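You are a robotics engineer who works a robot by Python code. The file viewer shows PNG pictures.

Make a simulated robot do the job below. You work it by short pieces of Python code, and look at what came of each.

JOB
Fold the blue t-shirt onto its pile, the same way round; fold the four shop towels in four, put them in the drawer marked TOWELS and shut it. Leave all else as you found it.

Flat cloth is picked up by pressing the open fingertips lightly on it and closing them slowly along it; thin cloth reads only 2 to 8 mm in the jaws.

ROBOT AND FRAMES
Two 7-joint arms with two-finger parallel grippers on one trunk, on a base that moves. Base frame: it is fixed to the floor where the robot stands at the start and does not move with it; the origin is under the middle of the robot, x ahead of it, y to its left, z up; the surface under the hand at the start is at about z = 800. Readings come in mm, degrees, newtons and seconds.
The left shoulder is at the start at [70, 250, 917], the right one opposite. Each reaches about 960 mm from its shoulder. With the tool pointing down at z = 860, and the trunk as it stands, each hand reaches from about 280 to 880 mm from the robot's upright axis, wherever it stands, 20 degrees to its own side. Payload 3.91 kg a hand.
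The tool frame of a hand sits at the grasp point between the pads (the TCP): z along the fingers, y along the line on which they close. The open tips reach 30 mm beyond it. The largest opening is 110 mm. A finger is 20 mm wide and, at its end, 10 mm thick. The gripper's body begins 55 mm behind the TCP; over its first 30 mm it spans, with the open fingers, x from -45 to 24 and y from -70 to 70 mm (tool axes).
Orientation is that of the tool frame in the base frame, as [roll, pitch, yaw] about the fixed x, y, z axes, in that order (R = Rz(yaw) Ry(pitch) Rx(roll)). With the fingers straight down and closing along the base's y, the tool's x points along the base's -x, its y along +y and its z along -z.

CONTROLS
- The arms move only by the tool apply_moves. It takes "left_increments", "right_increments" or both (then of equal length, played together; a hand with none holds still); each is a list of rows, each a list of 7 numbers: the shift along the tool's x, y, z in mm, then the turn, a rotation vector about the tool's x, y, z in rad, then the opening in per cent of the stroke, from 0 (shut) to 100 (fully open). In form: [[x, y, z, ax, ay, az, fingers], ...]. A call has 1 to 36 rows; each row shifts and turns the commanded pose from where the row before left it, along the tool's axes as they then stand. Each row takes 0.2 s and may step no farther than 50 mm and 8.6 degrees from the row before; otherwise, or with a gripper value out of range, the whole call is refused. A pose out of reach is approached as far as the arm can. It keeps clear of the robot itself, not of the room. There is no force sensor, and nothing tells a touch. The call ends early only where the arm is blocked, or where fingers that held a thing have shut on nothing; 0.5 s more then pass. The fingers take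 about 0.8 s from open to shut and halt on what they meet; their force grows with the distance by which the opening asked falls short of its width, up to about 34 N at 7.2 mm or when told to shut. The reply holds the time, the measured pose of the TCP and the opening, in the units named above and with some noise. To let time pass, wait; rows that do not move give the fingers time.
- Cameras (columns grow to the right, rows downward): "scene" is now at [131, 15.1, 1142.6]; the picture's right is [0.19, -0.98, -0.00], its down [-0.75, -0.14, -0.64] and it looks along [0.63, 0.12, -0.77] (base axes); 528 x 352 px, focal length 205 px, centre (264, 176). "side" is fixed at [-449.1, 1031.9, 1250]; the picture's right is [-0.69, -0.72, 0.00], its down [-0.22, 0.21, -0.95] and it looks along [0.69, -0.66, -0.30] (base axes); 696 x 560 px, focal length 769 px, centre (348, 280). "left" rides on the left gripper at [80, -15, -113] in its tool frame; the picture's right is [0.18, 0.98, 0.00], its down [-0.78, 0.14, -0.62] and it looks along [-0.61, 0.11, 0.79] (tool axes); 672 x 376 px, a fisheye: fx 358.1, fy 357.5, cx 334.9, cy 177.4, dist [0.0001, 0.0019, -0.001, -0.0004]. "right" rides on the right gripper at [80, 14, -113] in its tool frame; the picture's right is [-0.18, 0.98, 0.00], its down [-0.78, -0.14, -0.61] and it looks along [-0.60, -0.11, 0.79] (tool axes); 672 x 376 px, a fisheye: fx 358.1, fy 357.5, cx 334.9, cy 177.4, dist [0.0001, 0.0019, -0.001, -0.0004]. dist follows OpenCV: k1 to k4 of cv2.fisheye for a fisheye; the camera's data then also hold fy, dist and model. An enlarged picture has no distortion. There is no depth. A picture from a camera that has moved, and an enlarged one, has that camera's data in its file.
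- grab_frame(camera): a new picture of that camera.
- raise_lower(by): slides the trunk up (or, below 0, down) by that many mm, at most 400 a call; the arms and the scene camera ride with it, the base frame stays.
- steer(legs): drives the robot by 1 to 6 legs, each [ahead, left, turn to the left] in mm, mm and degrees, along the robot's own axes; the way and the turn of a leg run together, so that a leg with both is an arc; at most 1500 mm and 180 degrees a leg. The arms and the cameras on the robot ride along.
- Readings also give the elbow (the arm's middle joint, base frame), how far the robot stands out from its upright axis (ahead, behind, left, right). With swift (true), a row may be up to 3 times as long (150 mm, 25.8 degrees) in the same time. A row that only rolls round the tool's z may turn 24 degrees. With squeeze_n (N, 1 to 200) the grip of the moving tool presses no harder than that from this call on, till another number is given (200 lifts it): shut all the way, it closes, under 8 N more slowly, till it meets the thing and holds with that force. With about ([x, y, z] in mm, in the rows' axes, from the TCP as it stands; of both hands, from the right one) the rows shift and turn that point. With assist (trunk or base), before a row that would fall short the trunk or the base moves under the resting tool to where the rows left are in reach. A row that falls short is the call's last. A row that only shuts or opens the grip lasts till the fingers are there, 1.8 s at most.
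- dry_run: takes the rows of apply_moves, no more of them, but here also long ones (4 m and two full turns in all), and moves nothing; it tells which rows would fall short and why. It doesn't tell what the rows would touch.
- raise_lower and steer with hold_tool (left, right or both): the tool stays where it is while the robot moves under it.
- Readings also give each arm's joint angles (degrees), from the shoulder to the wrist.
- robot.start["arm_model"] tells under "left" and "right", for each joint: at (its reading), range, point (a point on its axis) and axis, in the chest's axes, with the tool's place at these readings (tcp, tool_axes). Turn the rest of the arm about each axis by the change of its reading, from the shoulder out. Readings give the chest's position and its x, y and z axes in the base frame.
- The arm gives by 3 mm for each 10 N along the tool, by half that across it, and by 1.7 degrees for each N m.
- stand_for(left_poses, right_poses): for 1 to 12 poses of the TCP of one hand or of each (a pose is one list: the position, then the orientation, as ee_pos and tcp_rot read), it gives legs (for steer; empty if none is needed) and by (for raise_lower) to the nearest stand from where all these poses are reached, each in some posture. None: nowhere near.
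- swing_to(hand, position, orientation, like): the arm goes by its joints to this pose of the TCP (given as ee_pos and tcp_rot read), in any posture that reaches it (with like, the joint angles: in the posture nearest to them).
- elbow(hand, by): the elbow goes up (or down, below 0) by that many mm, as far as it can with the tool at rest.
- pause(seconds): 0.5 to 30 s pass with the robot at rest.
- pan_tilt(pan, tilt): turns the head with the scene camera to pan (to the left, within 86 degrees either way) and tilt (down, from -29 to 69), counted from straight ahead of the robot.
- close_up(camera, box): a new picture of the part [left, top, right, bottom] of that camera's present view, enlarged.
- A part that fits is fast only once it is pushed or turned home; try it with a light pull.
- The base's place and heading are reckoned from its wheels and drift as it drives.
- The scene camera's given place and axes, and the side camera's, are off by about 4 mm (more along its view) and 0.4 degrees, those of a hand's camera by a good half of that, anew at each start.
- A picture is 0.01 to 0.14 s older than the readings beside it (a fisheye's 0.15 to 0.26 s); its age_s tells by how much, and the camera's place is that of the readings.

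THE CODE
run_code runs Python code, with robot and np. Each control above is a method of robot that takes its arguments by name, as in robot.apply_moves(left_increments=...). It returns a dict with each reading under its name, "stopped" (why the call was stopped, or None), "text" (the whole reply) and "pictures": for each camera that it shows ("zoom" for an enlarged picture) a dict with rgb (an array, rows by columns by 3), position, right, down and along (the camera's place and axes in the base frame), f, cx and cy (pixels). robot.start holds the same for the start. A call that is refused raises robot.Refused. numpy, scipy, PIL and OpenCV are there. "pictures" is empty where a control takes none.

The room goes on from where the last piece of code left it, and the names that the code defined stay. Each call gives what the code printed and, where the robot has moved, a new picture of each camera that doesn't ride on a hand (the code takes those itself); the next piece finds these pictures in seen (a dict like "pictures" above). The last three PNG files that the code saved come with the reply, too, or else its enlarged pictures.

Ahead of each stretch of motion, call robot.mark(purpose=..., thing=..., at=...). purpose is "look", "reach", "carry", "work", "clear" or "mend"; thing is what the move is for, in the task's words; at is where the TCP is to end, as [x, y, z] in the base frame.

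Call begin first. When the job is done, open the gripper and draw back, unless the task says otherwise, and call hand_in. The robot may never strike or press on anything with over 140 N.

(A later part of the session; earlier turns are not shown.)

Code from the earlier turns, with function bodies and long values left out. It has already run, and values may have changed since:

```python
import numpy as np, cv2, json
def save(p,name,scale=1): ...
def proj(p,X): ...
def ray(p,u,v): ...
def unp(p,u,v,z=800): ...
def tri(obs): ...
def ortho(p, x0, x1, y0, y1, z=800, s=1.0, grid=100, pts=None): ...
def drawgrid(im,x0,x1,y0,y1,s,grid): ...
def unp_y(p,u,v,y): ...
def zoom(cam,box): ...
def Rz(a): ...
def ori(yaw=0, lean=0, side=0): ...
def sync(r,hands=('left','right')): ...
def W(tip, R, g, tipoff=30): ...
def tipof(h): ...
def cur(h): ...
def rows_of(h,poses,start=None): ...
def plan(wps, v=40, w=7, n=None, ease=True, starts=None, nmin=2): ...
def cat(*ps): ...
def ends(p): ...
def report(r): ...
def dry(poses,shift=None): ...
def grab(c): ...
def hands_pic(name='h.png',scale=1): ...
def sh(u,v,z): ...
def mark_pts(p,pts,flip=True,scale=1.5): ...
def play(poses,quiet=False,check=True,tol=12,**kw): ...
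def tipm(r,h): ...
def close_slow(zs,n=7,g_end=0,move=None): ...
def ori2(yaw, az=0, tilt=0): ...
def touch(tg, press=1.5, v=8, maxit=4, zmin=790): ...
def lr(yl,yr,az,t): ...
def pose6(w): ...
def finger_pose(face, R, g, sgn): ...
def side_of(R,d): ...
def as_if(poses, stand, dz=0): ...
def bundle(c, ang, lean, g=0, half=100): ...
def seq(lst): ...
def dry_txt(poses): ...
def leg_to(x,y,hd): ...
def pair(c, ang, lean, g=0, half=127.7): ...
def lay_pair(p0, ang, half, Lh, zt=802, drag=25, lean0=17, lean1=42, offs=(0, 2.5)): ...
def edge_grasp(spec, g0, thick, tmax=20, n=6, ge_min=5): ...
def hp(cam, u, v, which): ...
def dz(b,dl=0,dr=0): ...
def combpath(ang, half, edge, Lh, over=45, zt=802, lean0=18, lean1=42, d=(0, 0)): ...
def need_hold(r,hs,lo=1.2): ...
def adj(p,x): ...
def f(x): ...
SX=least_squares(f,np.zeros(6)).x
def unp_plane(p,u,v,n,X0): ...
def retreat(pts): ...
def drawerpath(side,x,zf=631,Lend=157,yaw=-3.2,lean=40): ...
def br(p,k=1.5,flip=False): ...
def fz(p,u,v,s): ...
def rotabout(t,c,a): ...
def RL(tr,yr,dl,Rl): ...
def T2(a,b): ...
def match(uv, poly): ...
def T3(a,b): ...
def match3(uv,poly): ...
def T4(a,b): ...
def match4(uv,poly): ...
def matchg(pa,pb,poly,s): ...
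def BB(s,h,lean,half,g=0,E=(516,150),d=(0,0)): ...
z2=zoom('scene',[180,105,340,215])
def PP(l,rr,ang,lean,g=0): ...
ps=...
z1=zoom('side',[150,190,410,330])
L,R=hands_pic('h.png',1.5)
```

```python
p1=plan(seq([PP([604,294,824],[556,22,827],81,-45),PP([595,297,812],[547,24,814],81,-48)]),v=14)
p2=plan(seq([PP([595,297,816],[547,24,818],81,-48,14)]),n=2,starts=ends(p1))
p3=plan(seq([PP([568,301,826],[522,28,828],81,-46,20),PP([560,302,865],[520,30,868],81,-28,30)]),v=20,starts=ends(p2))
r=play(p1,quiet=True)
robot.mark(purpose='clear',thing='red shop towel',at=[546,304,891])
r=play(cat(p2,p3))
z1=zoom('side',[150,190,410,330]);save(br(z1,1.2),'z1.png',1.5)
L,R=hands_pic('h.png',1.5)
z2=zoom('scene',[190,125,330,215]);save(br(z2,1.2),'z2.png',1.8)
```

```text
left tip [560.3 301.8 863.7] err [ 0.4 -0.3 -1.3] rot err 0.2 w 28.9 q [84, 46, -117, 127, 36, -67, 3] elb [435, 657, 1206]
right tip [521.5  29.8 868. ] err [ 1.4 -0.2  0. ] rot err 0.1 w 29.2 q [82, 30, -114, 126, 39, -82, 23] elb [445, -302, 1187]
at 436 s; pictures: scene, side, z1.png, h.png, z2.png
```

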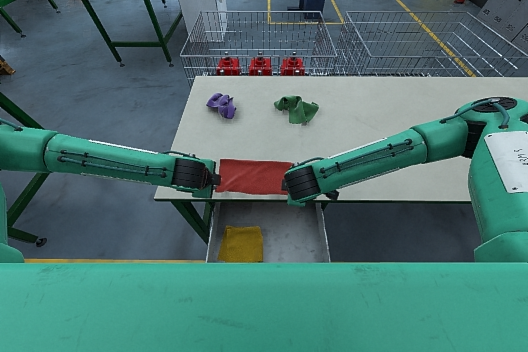

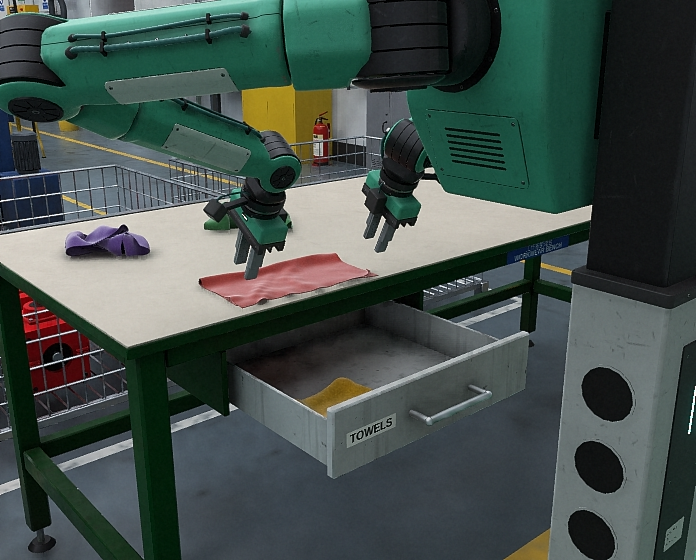

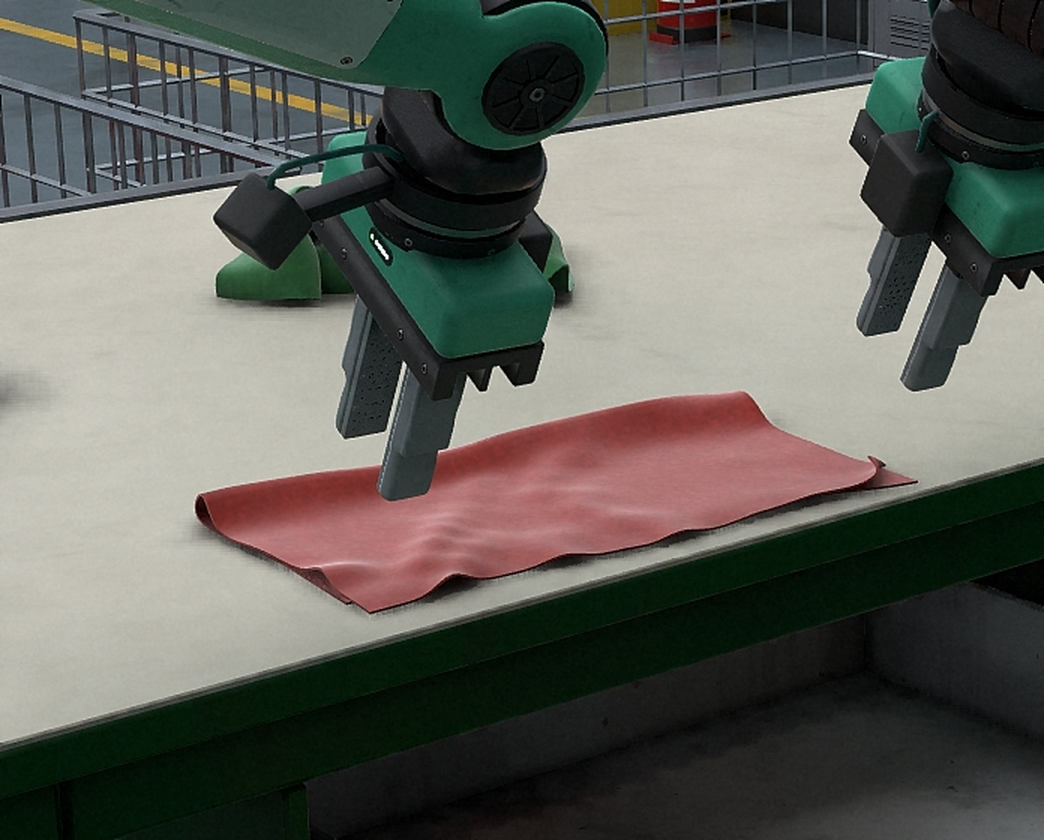

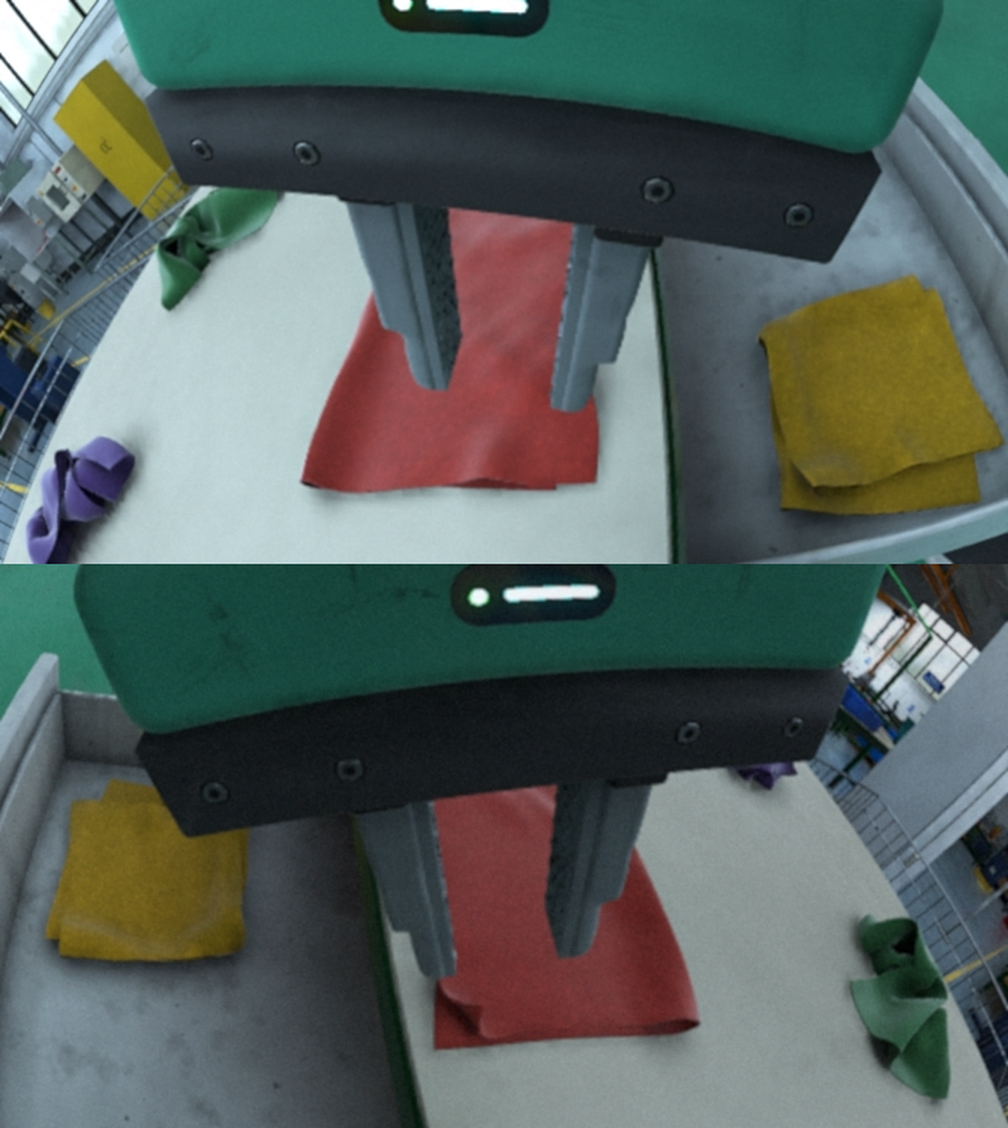

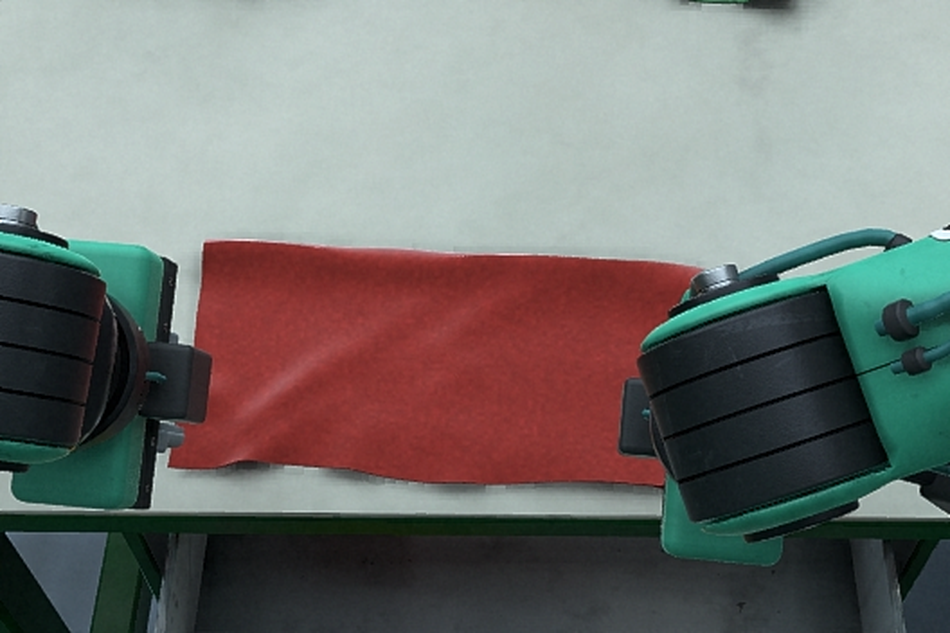

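```python
print('L',[np.round(unp(*hp(L,u,v,'L'),z)).tolist() for u,v,z in [(302,483,808),(556,489,801),(597,481,803),(430,491,802)]])
print('R',[np.round(unp(*hp(R,u,v,'R'),z)).tolist() for u,v,z in [(700,1023,810),(436,1048,803),(560,1038,804)]])
print('edge L',[np.round(unp(*hp(L,u,v,'L'),800)).tolist() for u,v in [(652,260),(663,400),(671,550)]])
print('edge R',[np.round(unp(*hp(R,u,v,'R'),802)).tolist() for u,v in [(360,820),(402,1000),(426,1120)]])
save(ortho(z2,500,780,-30,370,803,2,50),'o.png',1)
RS=ori2(-93.2,176.8,78)
pp=plan({'left':[W([540,275,850],ori2(-93),0),W([470,220,860],ori2(-93,177,35),30),W([430,165,810],RS,56),W([505,160,797],RS,56),W([505,160,805],RS,0),W([530,150,960],RS,0)]},v=45,w=8.4)
dry(pp)
```

```text
L [[709.0, 299.0, 808.0], [571.0, 315.0, 801.0], [553.0, 316.0, 803.0], [630.0, 308.0, 802.0]]
R [[671.0, 4.0, 810.0], [521.0, 20.0, 803.0], [581.0, 15.0, 804.0]]
edge L [[519.0, 210.0, 800.0], [525.0, 286.0, 800.0], [528.0, 346.0, 800.0]]
edge R [[513.0, 138.0, 802.0], [513.0, 42.0, 802.0], [509.0, -7.0, 802.0]]
every row is in reach
at 436 s; pictures: scene, side, o.png
```

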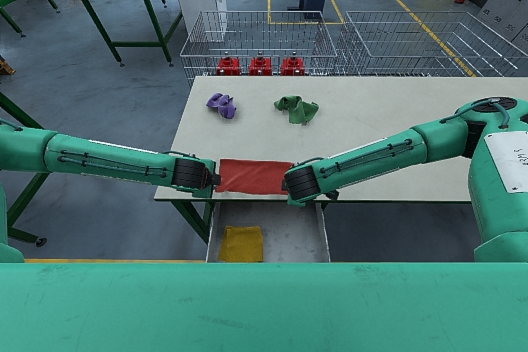

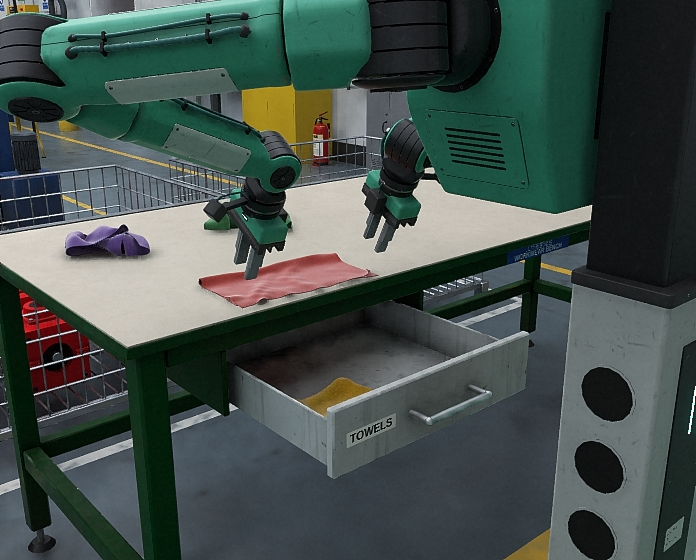

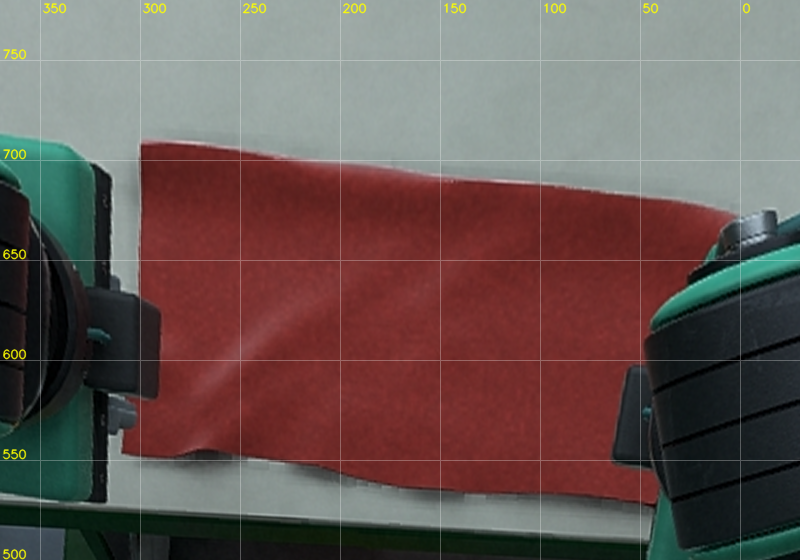

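```python
RL0=ori2(-95);RR0=ori2(85)
robot.mark(purpose='reach',thing='red shop towel',at=[627,278,832])
r=play(plan({'left':[W([600,286,850],ori2(-96,174,10),8),W([627,278,812],RL0,6)],'right':[W([570,44,852],ori2(84,174,10),8),W([600,50,815],RR0,6)]},v=26),quiet=True)
zc=touch({'left':(627,278,802.5,RL0,6),'right':(600,50,805.5,RR0,6)},press=2.0);print(zc)
robot.mark(purpose='work',thing='red shop towel',at=[547,282,832])
r=play(plan({'left':[W([547,282,zc['left']-1.5],RL0,6)],'right':[W([540,53,zc['right']-1.5],RR0,6)]},v=14))
z1=zoom('side',[170,200,430,350]);save(br(z1,1.2),'z1.png',1.5)
z2=zoom('scene',[190,135,330,225]);save(br(z2,1.2),'z2.png',1.8)
L,R=hands_pic('h.png',1.5)
```

```text
left tip [627.3 277.7 801.7] err [ 0.2 -0.3  1.2] rot err 0.1 w 5.7 q [83, 32, -114, 94, 81, -63, -26] elb [487, 576, 1196]
right tip [600.6  50.3 805.7] err [0.6 0.4 2.2] rot err 0.2 w 6.5 q [79, 24, -109, 93, 78, -68, -15] elb [462, -263, 1172]
{'left': np.float64(801.7000913851332), 'right': np.float64(805.7000913851332)}
left tip [548.5 281.6 801.9] err [ 1.4 -0.4  1.7] rot err 0.2 w 5.7 q [83, 36, -117, 108, 73, -63, -14] elb [474, 602, 1197]
right tip [540.5  53.3 805.4] err [0.5 0.4 1.2] rot err 0.2 w 6.5 q [80, 26, -111, 104, 73, -68, -5] elb [456, -278, 1172]
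at 443 s; pictures: scene, side, z1.png, z2.png, h.png
```

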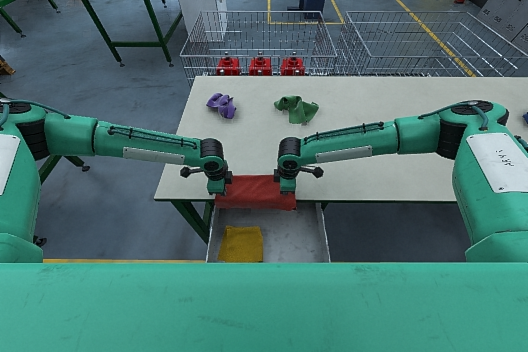

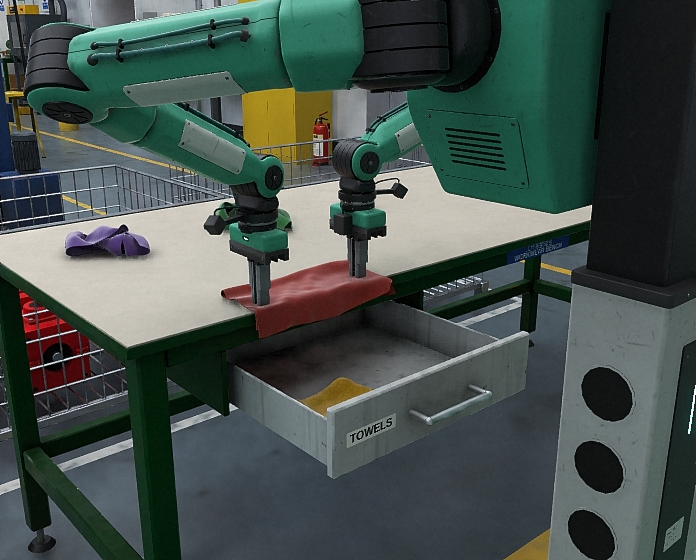

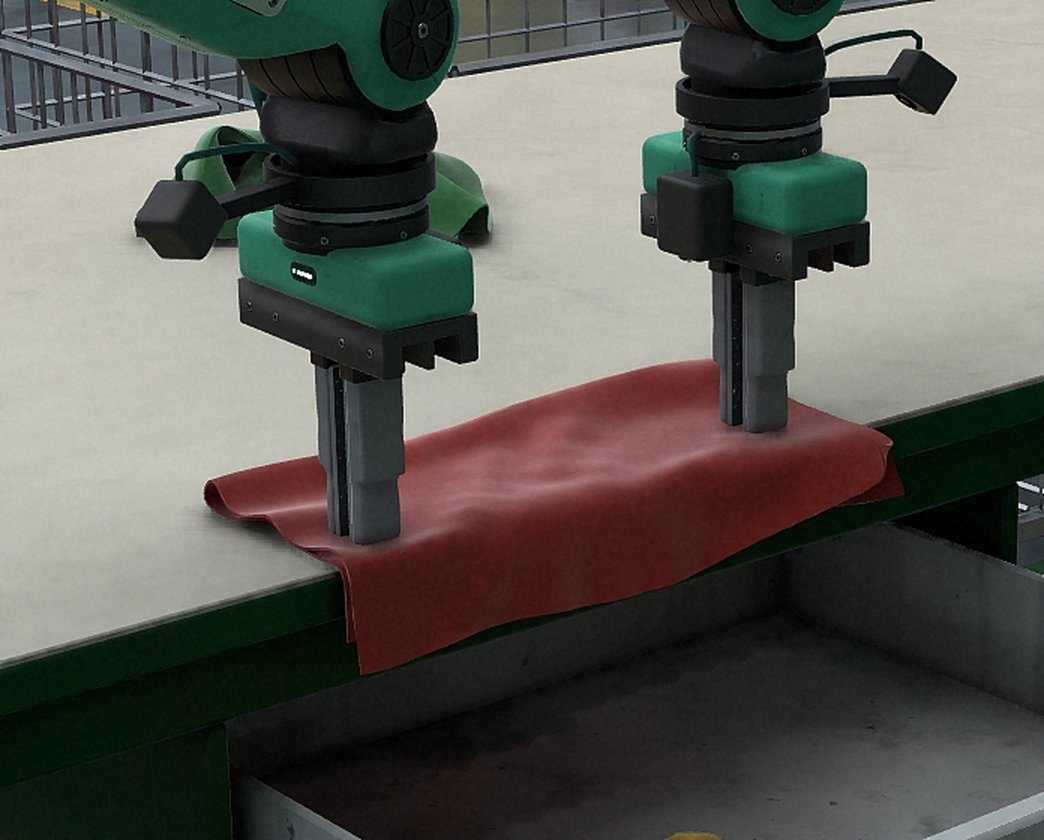

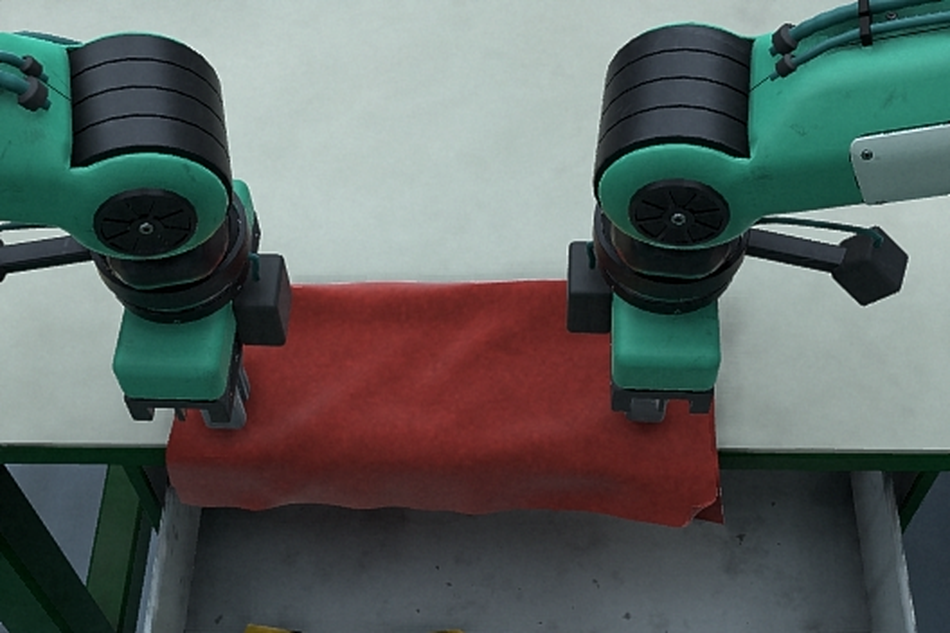

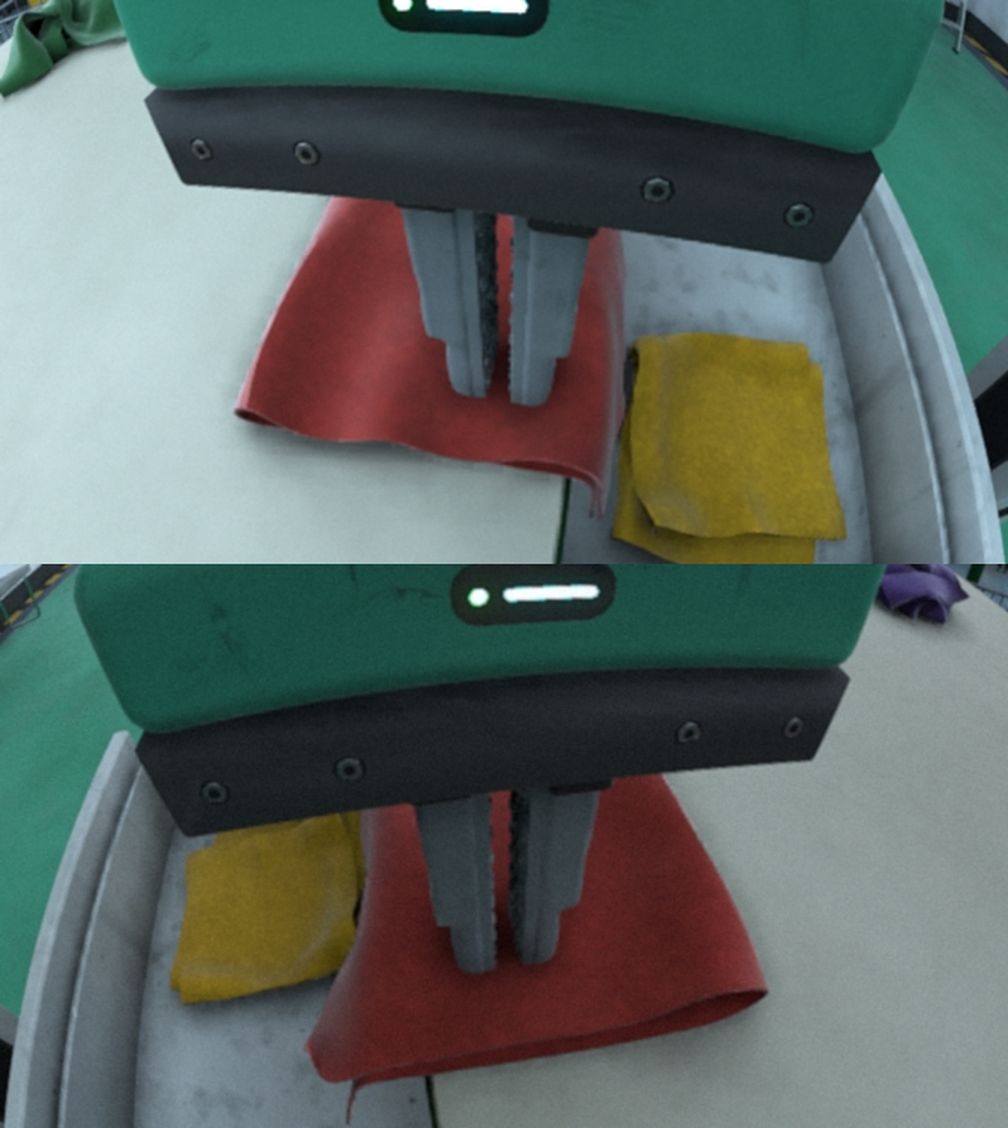

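```python
a=unp(*hp(L,236,410,'L'),808);b=unp(*hp(R,768,990,'R'),810)
a2=unp(*hp(L,500,461,'L'),802);b2=unp(*hp(R,480,1062,'R'),804)
print(a,b,(a+b)/2,a2,b2,(a2+b2)/2)
print([np.round(unp(z2,u/1.8,v/1.8,815)) for u,v in [(320,284),(440,282),(560,280)]])
RF=ori2(-95)
pp=plan({'left':[W([590,220,850],RF,30),W([608,160,806],RF,42),W([650,158,870],ori2(-95,-5,45),0)],'right':[W([540,53,804],RR0,6),W([530,30,860],ori2(60),30),W([500,100,900],ori2(-5,175,25),50)]},v=45,w=8.4)
dry(pp)
```

```text
[628.52566053 307.44147446 808.        ] [611.53809722  12.0725832  810.        ] [620.03187888 159.75702883 809.        ] [547.93255429 309.86441236 802.        ] [523.9587974   19.44127876 804.        ] [535.94567585 164.65284556 803.        ]
[array([617., 227., 815.]), array([614., 160., 815.]), array([612.,  92., 815.])]
every row is in reach
at 443 s; pictures: scene, side
```

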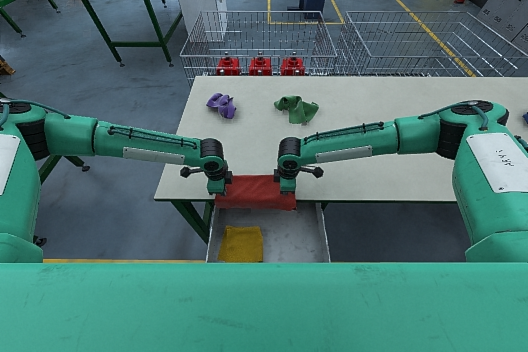

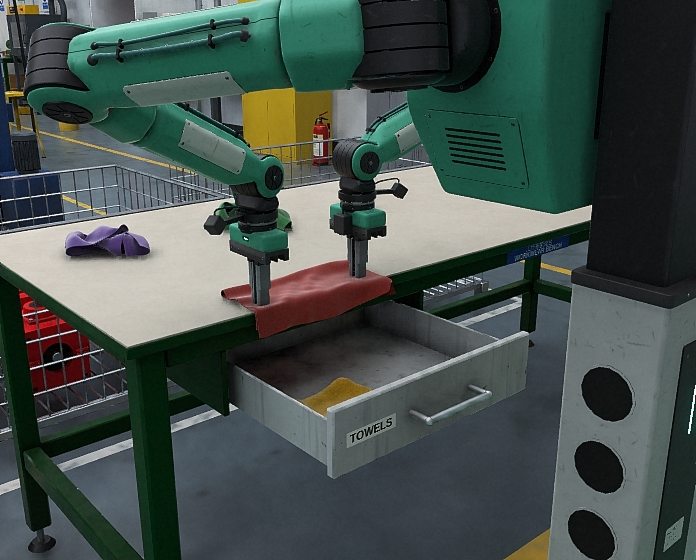

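```python
RF=ori2(-94);tr=tipof('right')
robot.mark(purpose='reach',thing='red shop towel',at=[600,160,833])
r=play(plan({'left':[W([556,272,835],ori2(-95),14),W([600,185,848],RF,40),W([612,160.5,832],RF,44)],
             'right':[W(tr+[0,0,.8],ori2(85,-95,5),6),W(tr+[0,0,2],ori2(85,-95,12),6),W(tr+[0,0,2.2],ori2(85,-95,14),6)]},v=28),quiet=True)
try:
    r=edge_grasp({'left':((591,161.5),803,-94,-4)},44,2.5,tmax=12,n=7)
except RuntimeError as e:
    print(e);p,R_,_=cur('left');r=play({'left':[(p,R_,0)]})
z1=zoom('side',[170,200,430,350]);save(br(z1,1.2),'z1.png',1.5)
zl=zoom('left',[180,0,500,220]);save(br(zl,1.3,True),'h.png',1.3)
```

```text
left tip [613.6 159.2 800.1] err [ 0.5 -0.9  1.9] rot err 0.3 w 42.9 q [81, 17, -111, 87, 83, -66, -19] elb [517, 480, 1177]
right tip [540.7  52.5 807.9] err [ 0.7 -0.5  1.5] rot err 0.0 w 6.5 q [76, 34, -108, 107, 74, -56, -12] elb [422, -327, 1158]
left tip [594.1 159.9 801.3] err [ 0.6 -1.5  1.8] rot err 0.3 w 2.4 q [79, 16, -110, 83, 94, -71, -26] elb [517, 474, 1168]
right tip [540.8  52.8 807.9] err [ 0.8 -0.3  1.5] rot err 0.1 w 6.5 q [76, 34, -108, 107, 74, -56, -12] elb [422, -327, 1159]
at 449 s; pictures: scene, side, z1.png, h.png
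```

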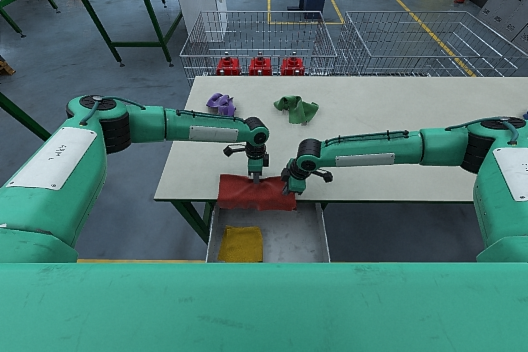

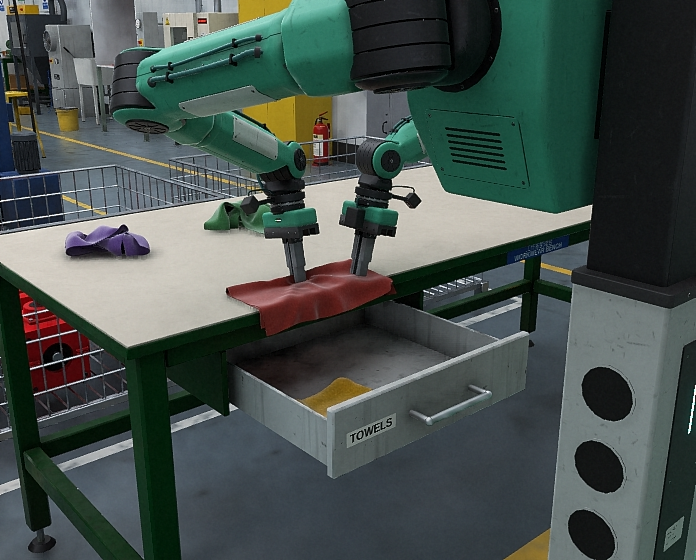

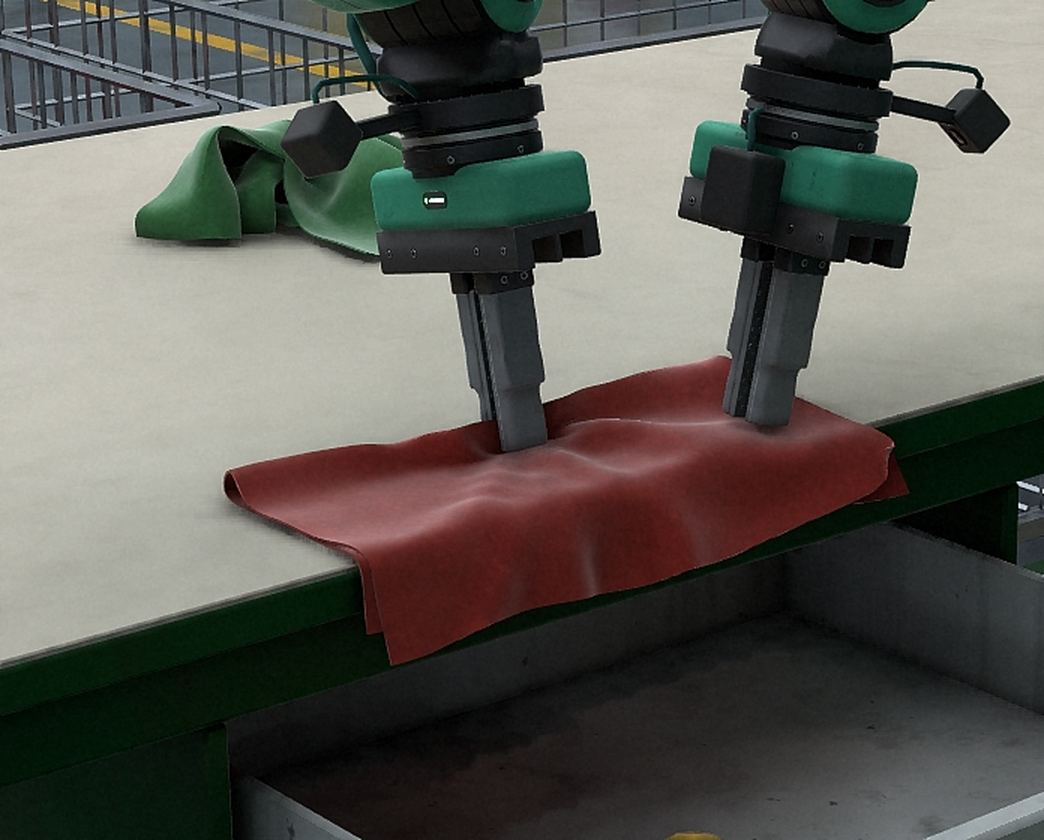

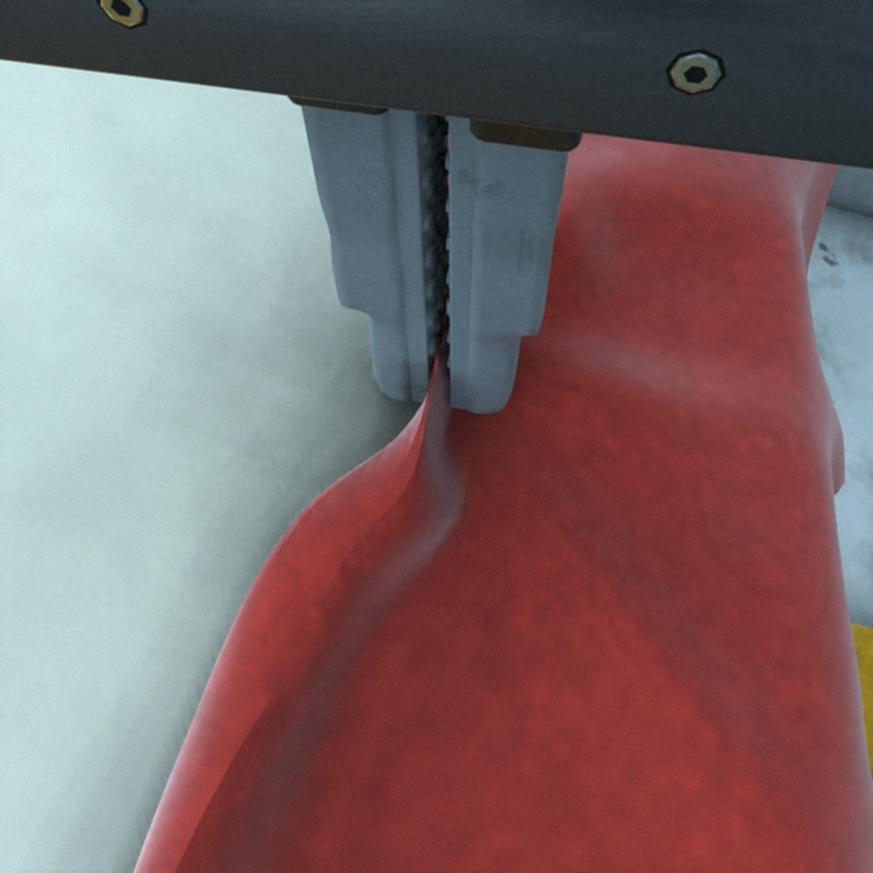

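```python
RT=ori2(-4,176,24)
tl=tipof('left');pl,Rl,_=cur('left')
ps=plan({'left':[W(tl+[2,0,4],Rl,0),W([622,159,818],ori2(-94,-4,24),0),W([652,157,845],ori2(-94,-4,33),0),W([657,157,872],ori2(-94,-4,36),0)],
 'right':[W([540,48,835],ori2(78,-95,12),10),W([535,50,875],ori2(50,-130,12),26),W([545,105,900],ori2(15,190,18),44),W([568,157,892],RT,56)]},v=24,w=8)
robot.mark(purpose='work',thing='red shop towel',at=[675,156,896])
r=play(ps)
z1=zoom('side',[170,200,400,340]);save(br(z1,1.2),'z1.png',1.5)
L,R=hands_pic('h.png',1.5)
```

```text
left tip [658.2 156.  870.5] err [ 1.2 -1.  -1.6] rot err 0.2 w 2.4 q [79, 4, -103, 46, 114, -100, -50] elb [522, 386, 1163]
right tip [568.3 157.  892.4] err [ 0.4 -0.1  0.4] rot err 0.2 w 54.3 q [74, 15, -97, 110, 48, -88, 98] elb [475, -205, 1136]
at 453 s; pictures: scene, side, z1.png, h.png
```

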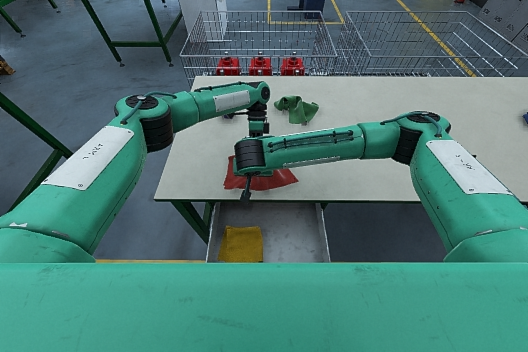

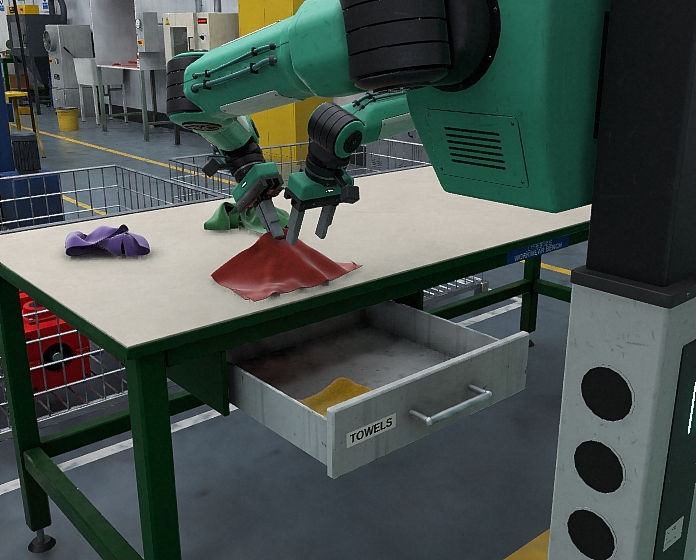

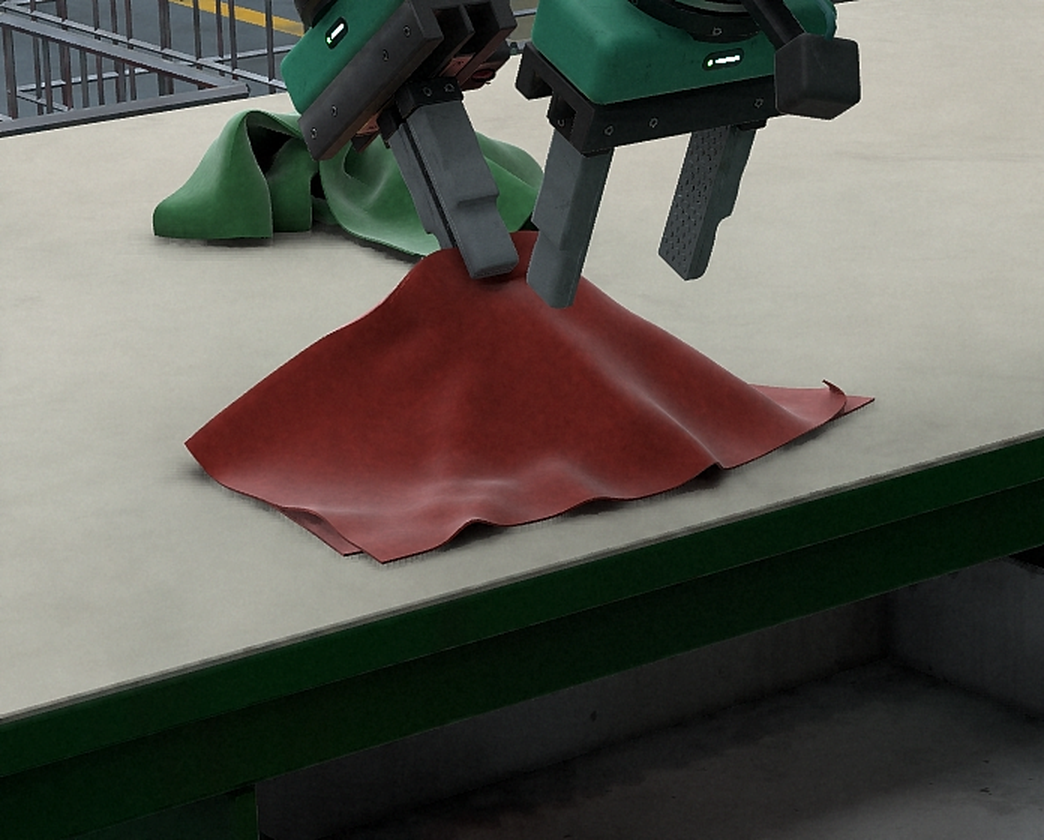

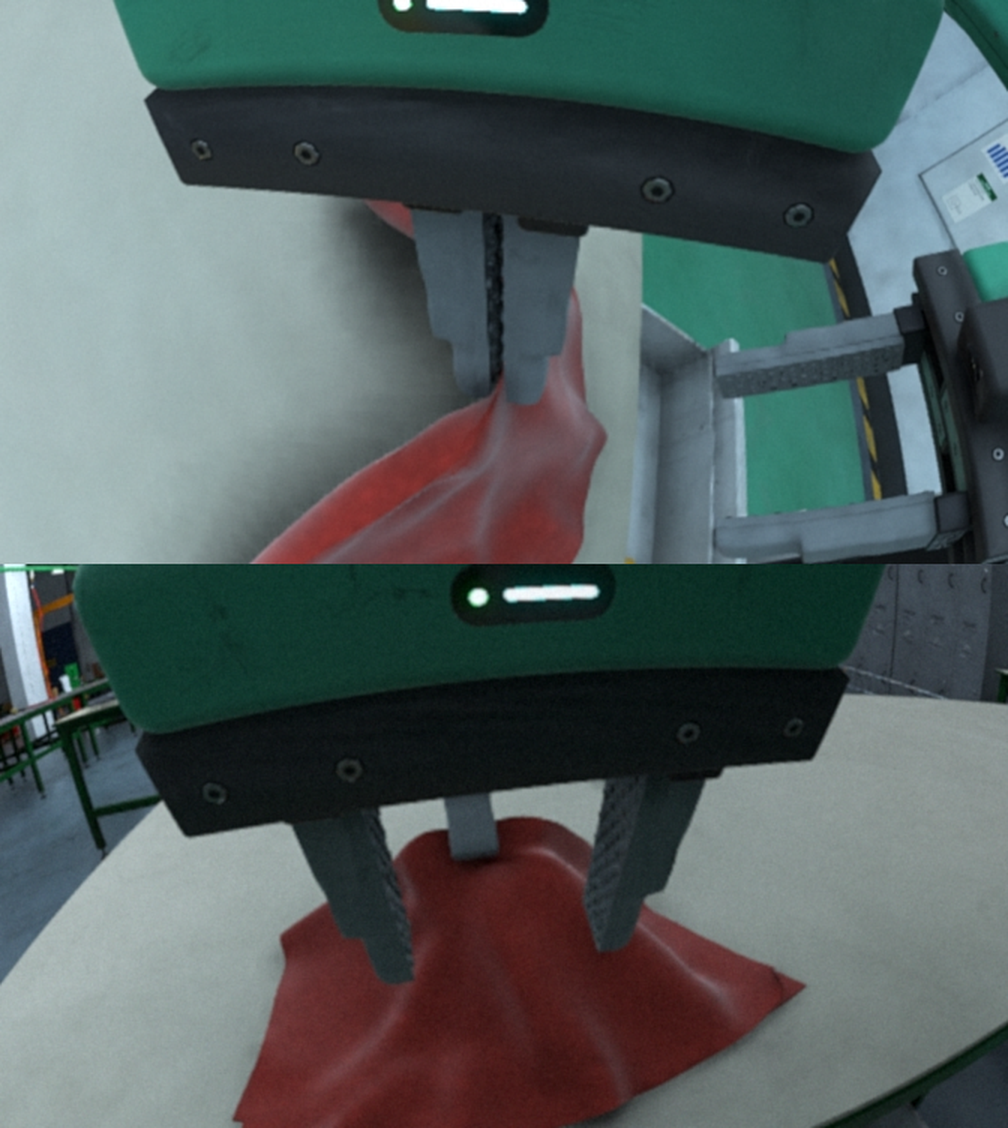

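```python
A=adj(z1,SX)
pts={'BL':unp(*hp(R,235,1117,'R'),803),'BR':unp(*hp(R,805,986,'R'),803),'tubeL':tri([hp(R,281,937,'R'),(A,185/1.5,443/1.5)])[0],'TL':unp(A,382/1.5,562/1.5,803),'BL2':unp(A,346/1.5,555/1.5,801),'BR2':unp(A,874/1.5,399/1.5,801)}
for k,v in pts.items(): print(k,np.round(v))
S=zoom('scene',[205,150,315,205]);save(ortho(S,480,720,-20,340,803,2.5,50,[tipof('left')]),'o.png',1)
```

```text
BL [589. 286. 803.]
BR [588.  -3. 803.]
tubeL [703. 268. 819.]
TL [563. 274. 803.]
BL2 [584. 275. 801.]
BR2 [586. -10. 801.]
at 453 s; pictures: o.png
```

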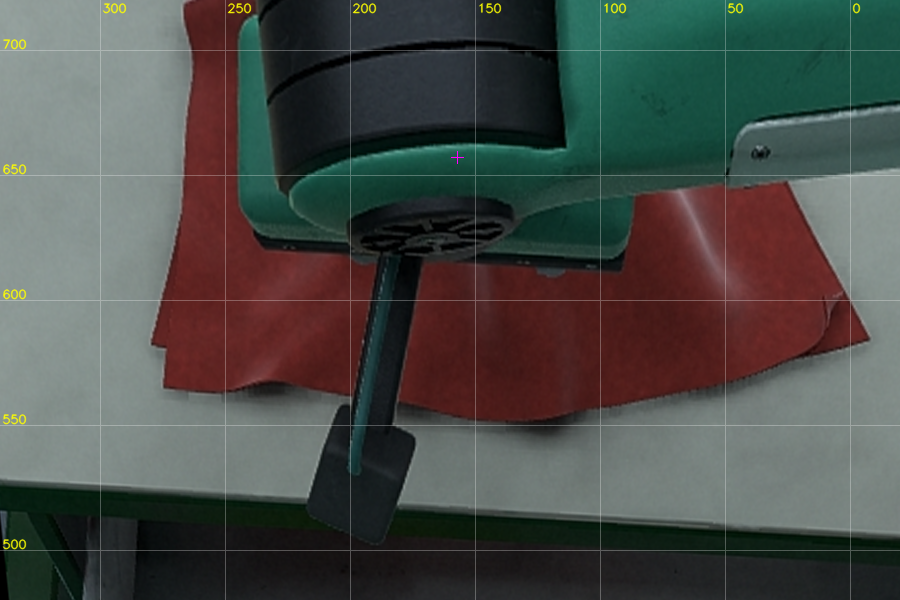

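```python
RT=ori2(7,187,15)
robot.mark(purpose='reach',thing='red shop towel',at=[604,147,836])
r=play(plan({'right':[W([596,147,850],RT,78),W([612,148,816],RT,78)],'left':[W([659,157,868],ori2(-90,0,36),0),W([661,157,862],ori2(-86,4,37),0)]},v=22),quiet=True)
zc=touch({'right':(612,148,808,RT,78)},press=2.0);print(zc)
robot.mark(purpose='work',thing='red shop towel',at=[604,147,836])
cl=close_slow({'right':zc['right']-2.0},n=12)
r=play({'right':cl['right'][:7]})
z1=zoom('side',[190,210,380,330]);save(br(z1,1.2),'z1.png',1.5)
L,R=hands_pic('h.png',1.5)
```

```text
left tip [662.1 156.3 860.9] err [ 1.1 -1.  -1.1] rot err 0.4 w 2.4 q [77, 5, -101, 44, 116, -98, -45] elb [520, 393, 1153]
right tip [613.1 147.8 808.4] err [ 1.  -0.3  2.4] rot err 0.2 w 76.1 q [70, 16, -99, 94, 54, -73, 76] elb [465, -209, 1110]
{'right': np.float64(808.4495492599447)}
left tip [662.2 156.4 860.7] err [ 1.3 -0.9 -1.4] rot err 0.4 w 2.4 q [77, 5, -101, 44, 116, -98, -45] elb [520, 393, 1153]
right tip [613.3 147.9 808.4] err [ 1.4 -0.3  2. ] rot err 0.3 w 30.5 q [70, 16, -99, 94, 54, -73, 76] elb [465, -209, 1110]
at 458 s; pictures: scene, side, z1.png, h.png
```

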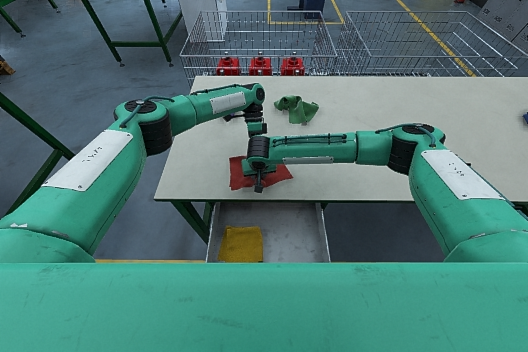

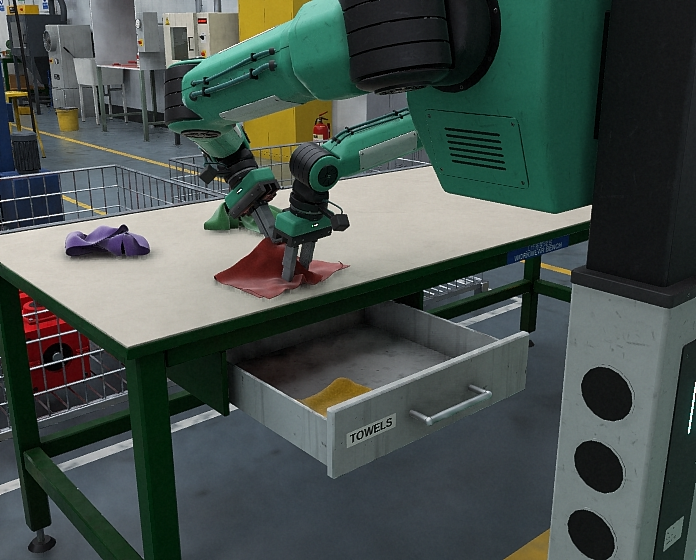

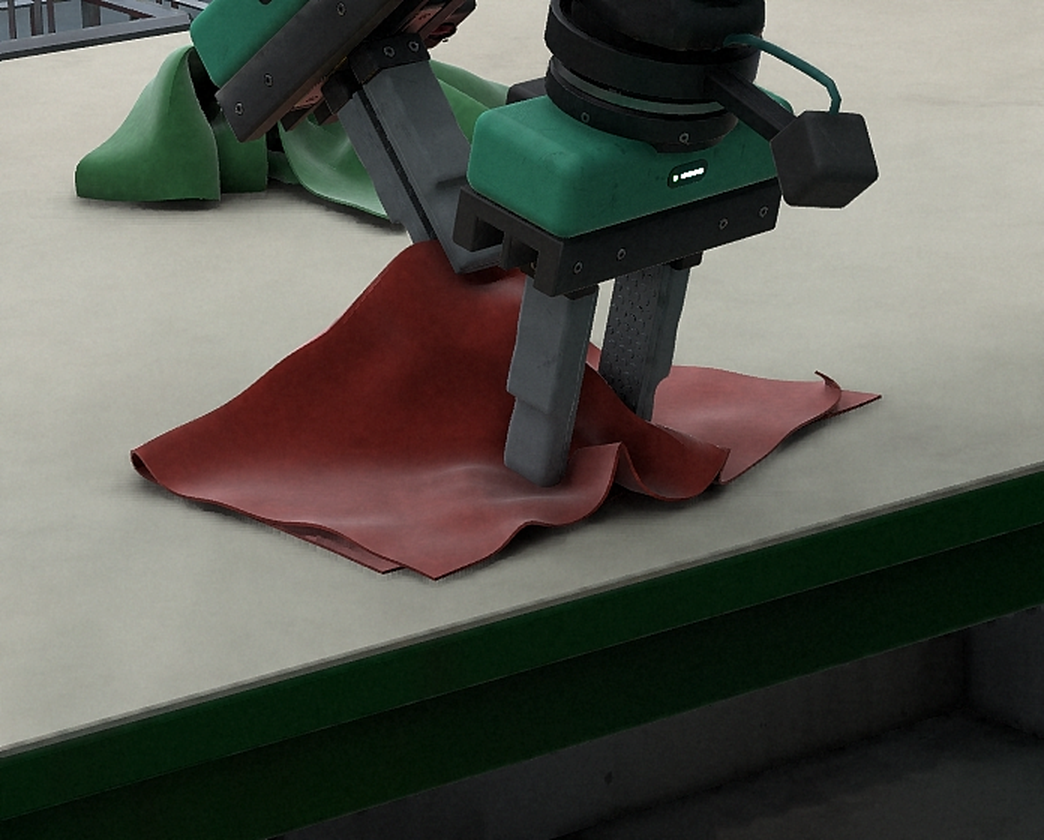

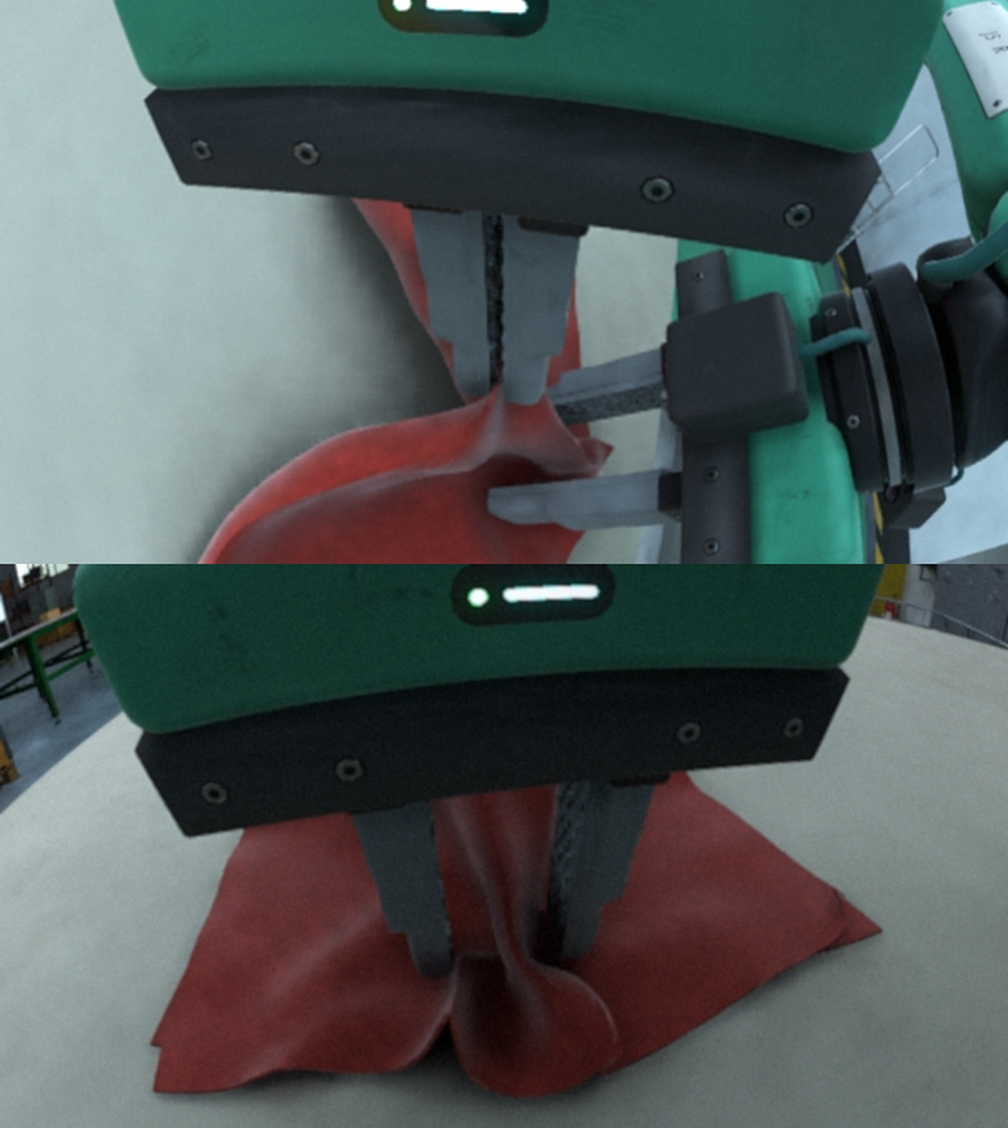

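```python
n=len(cl['right'][7:])
lp=plan({'left':[W([668,157,842],ori2(-86,4,40),0)]},n=n,ease=False)
r=play({'right':cl['right'][7:],'left':lp['left']})
z1=zoom('side',[190,210,380,330]);save(br(z1,1.2),'z1.png',1.5)
L,R=hands_pic('h.png',1.5)
```

```text
left tip [669.  156.2 841. ] err [ 1.  -0.8 -1. ] rot err 0.2 w 2.4 q [74, 0, -101, 32, 116, -102, -51] elb [513, 360, 1134]
right tip [613.2 148.  808.5] err [ 1.3 -0.2  2.1] rot err 0.4 w 5.7 q [70, 16, -99, 94, 54, -73, 76] elb [465, -209, 1110]
at 461 s; pictures: scene, side, z1.png, h.png
```

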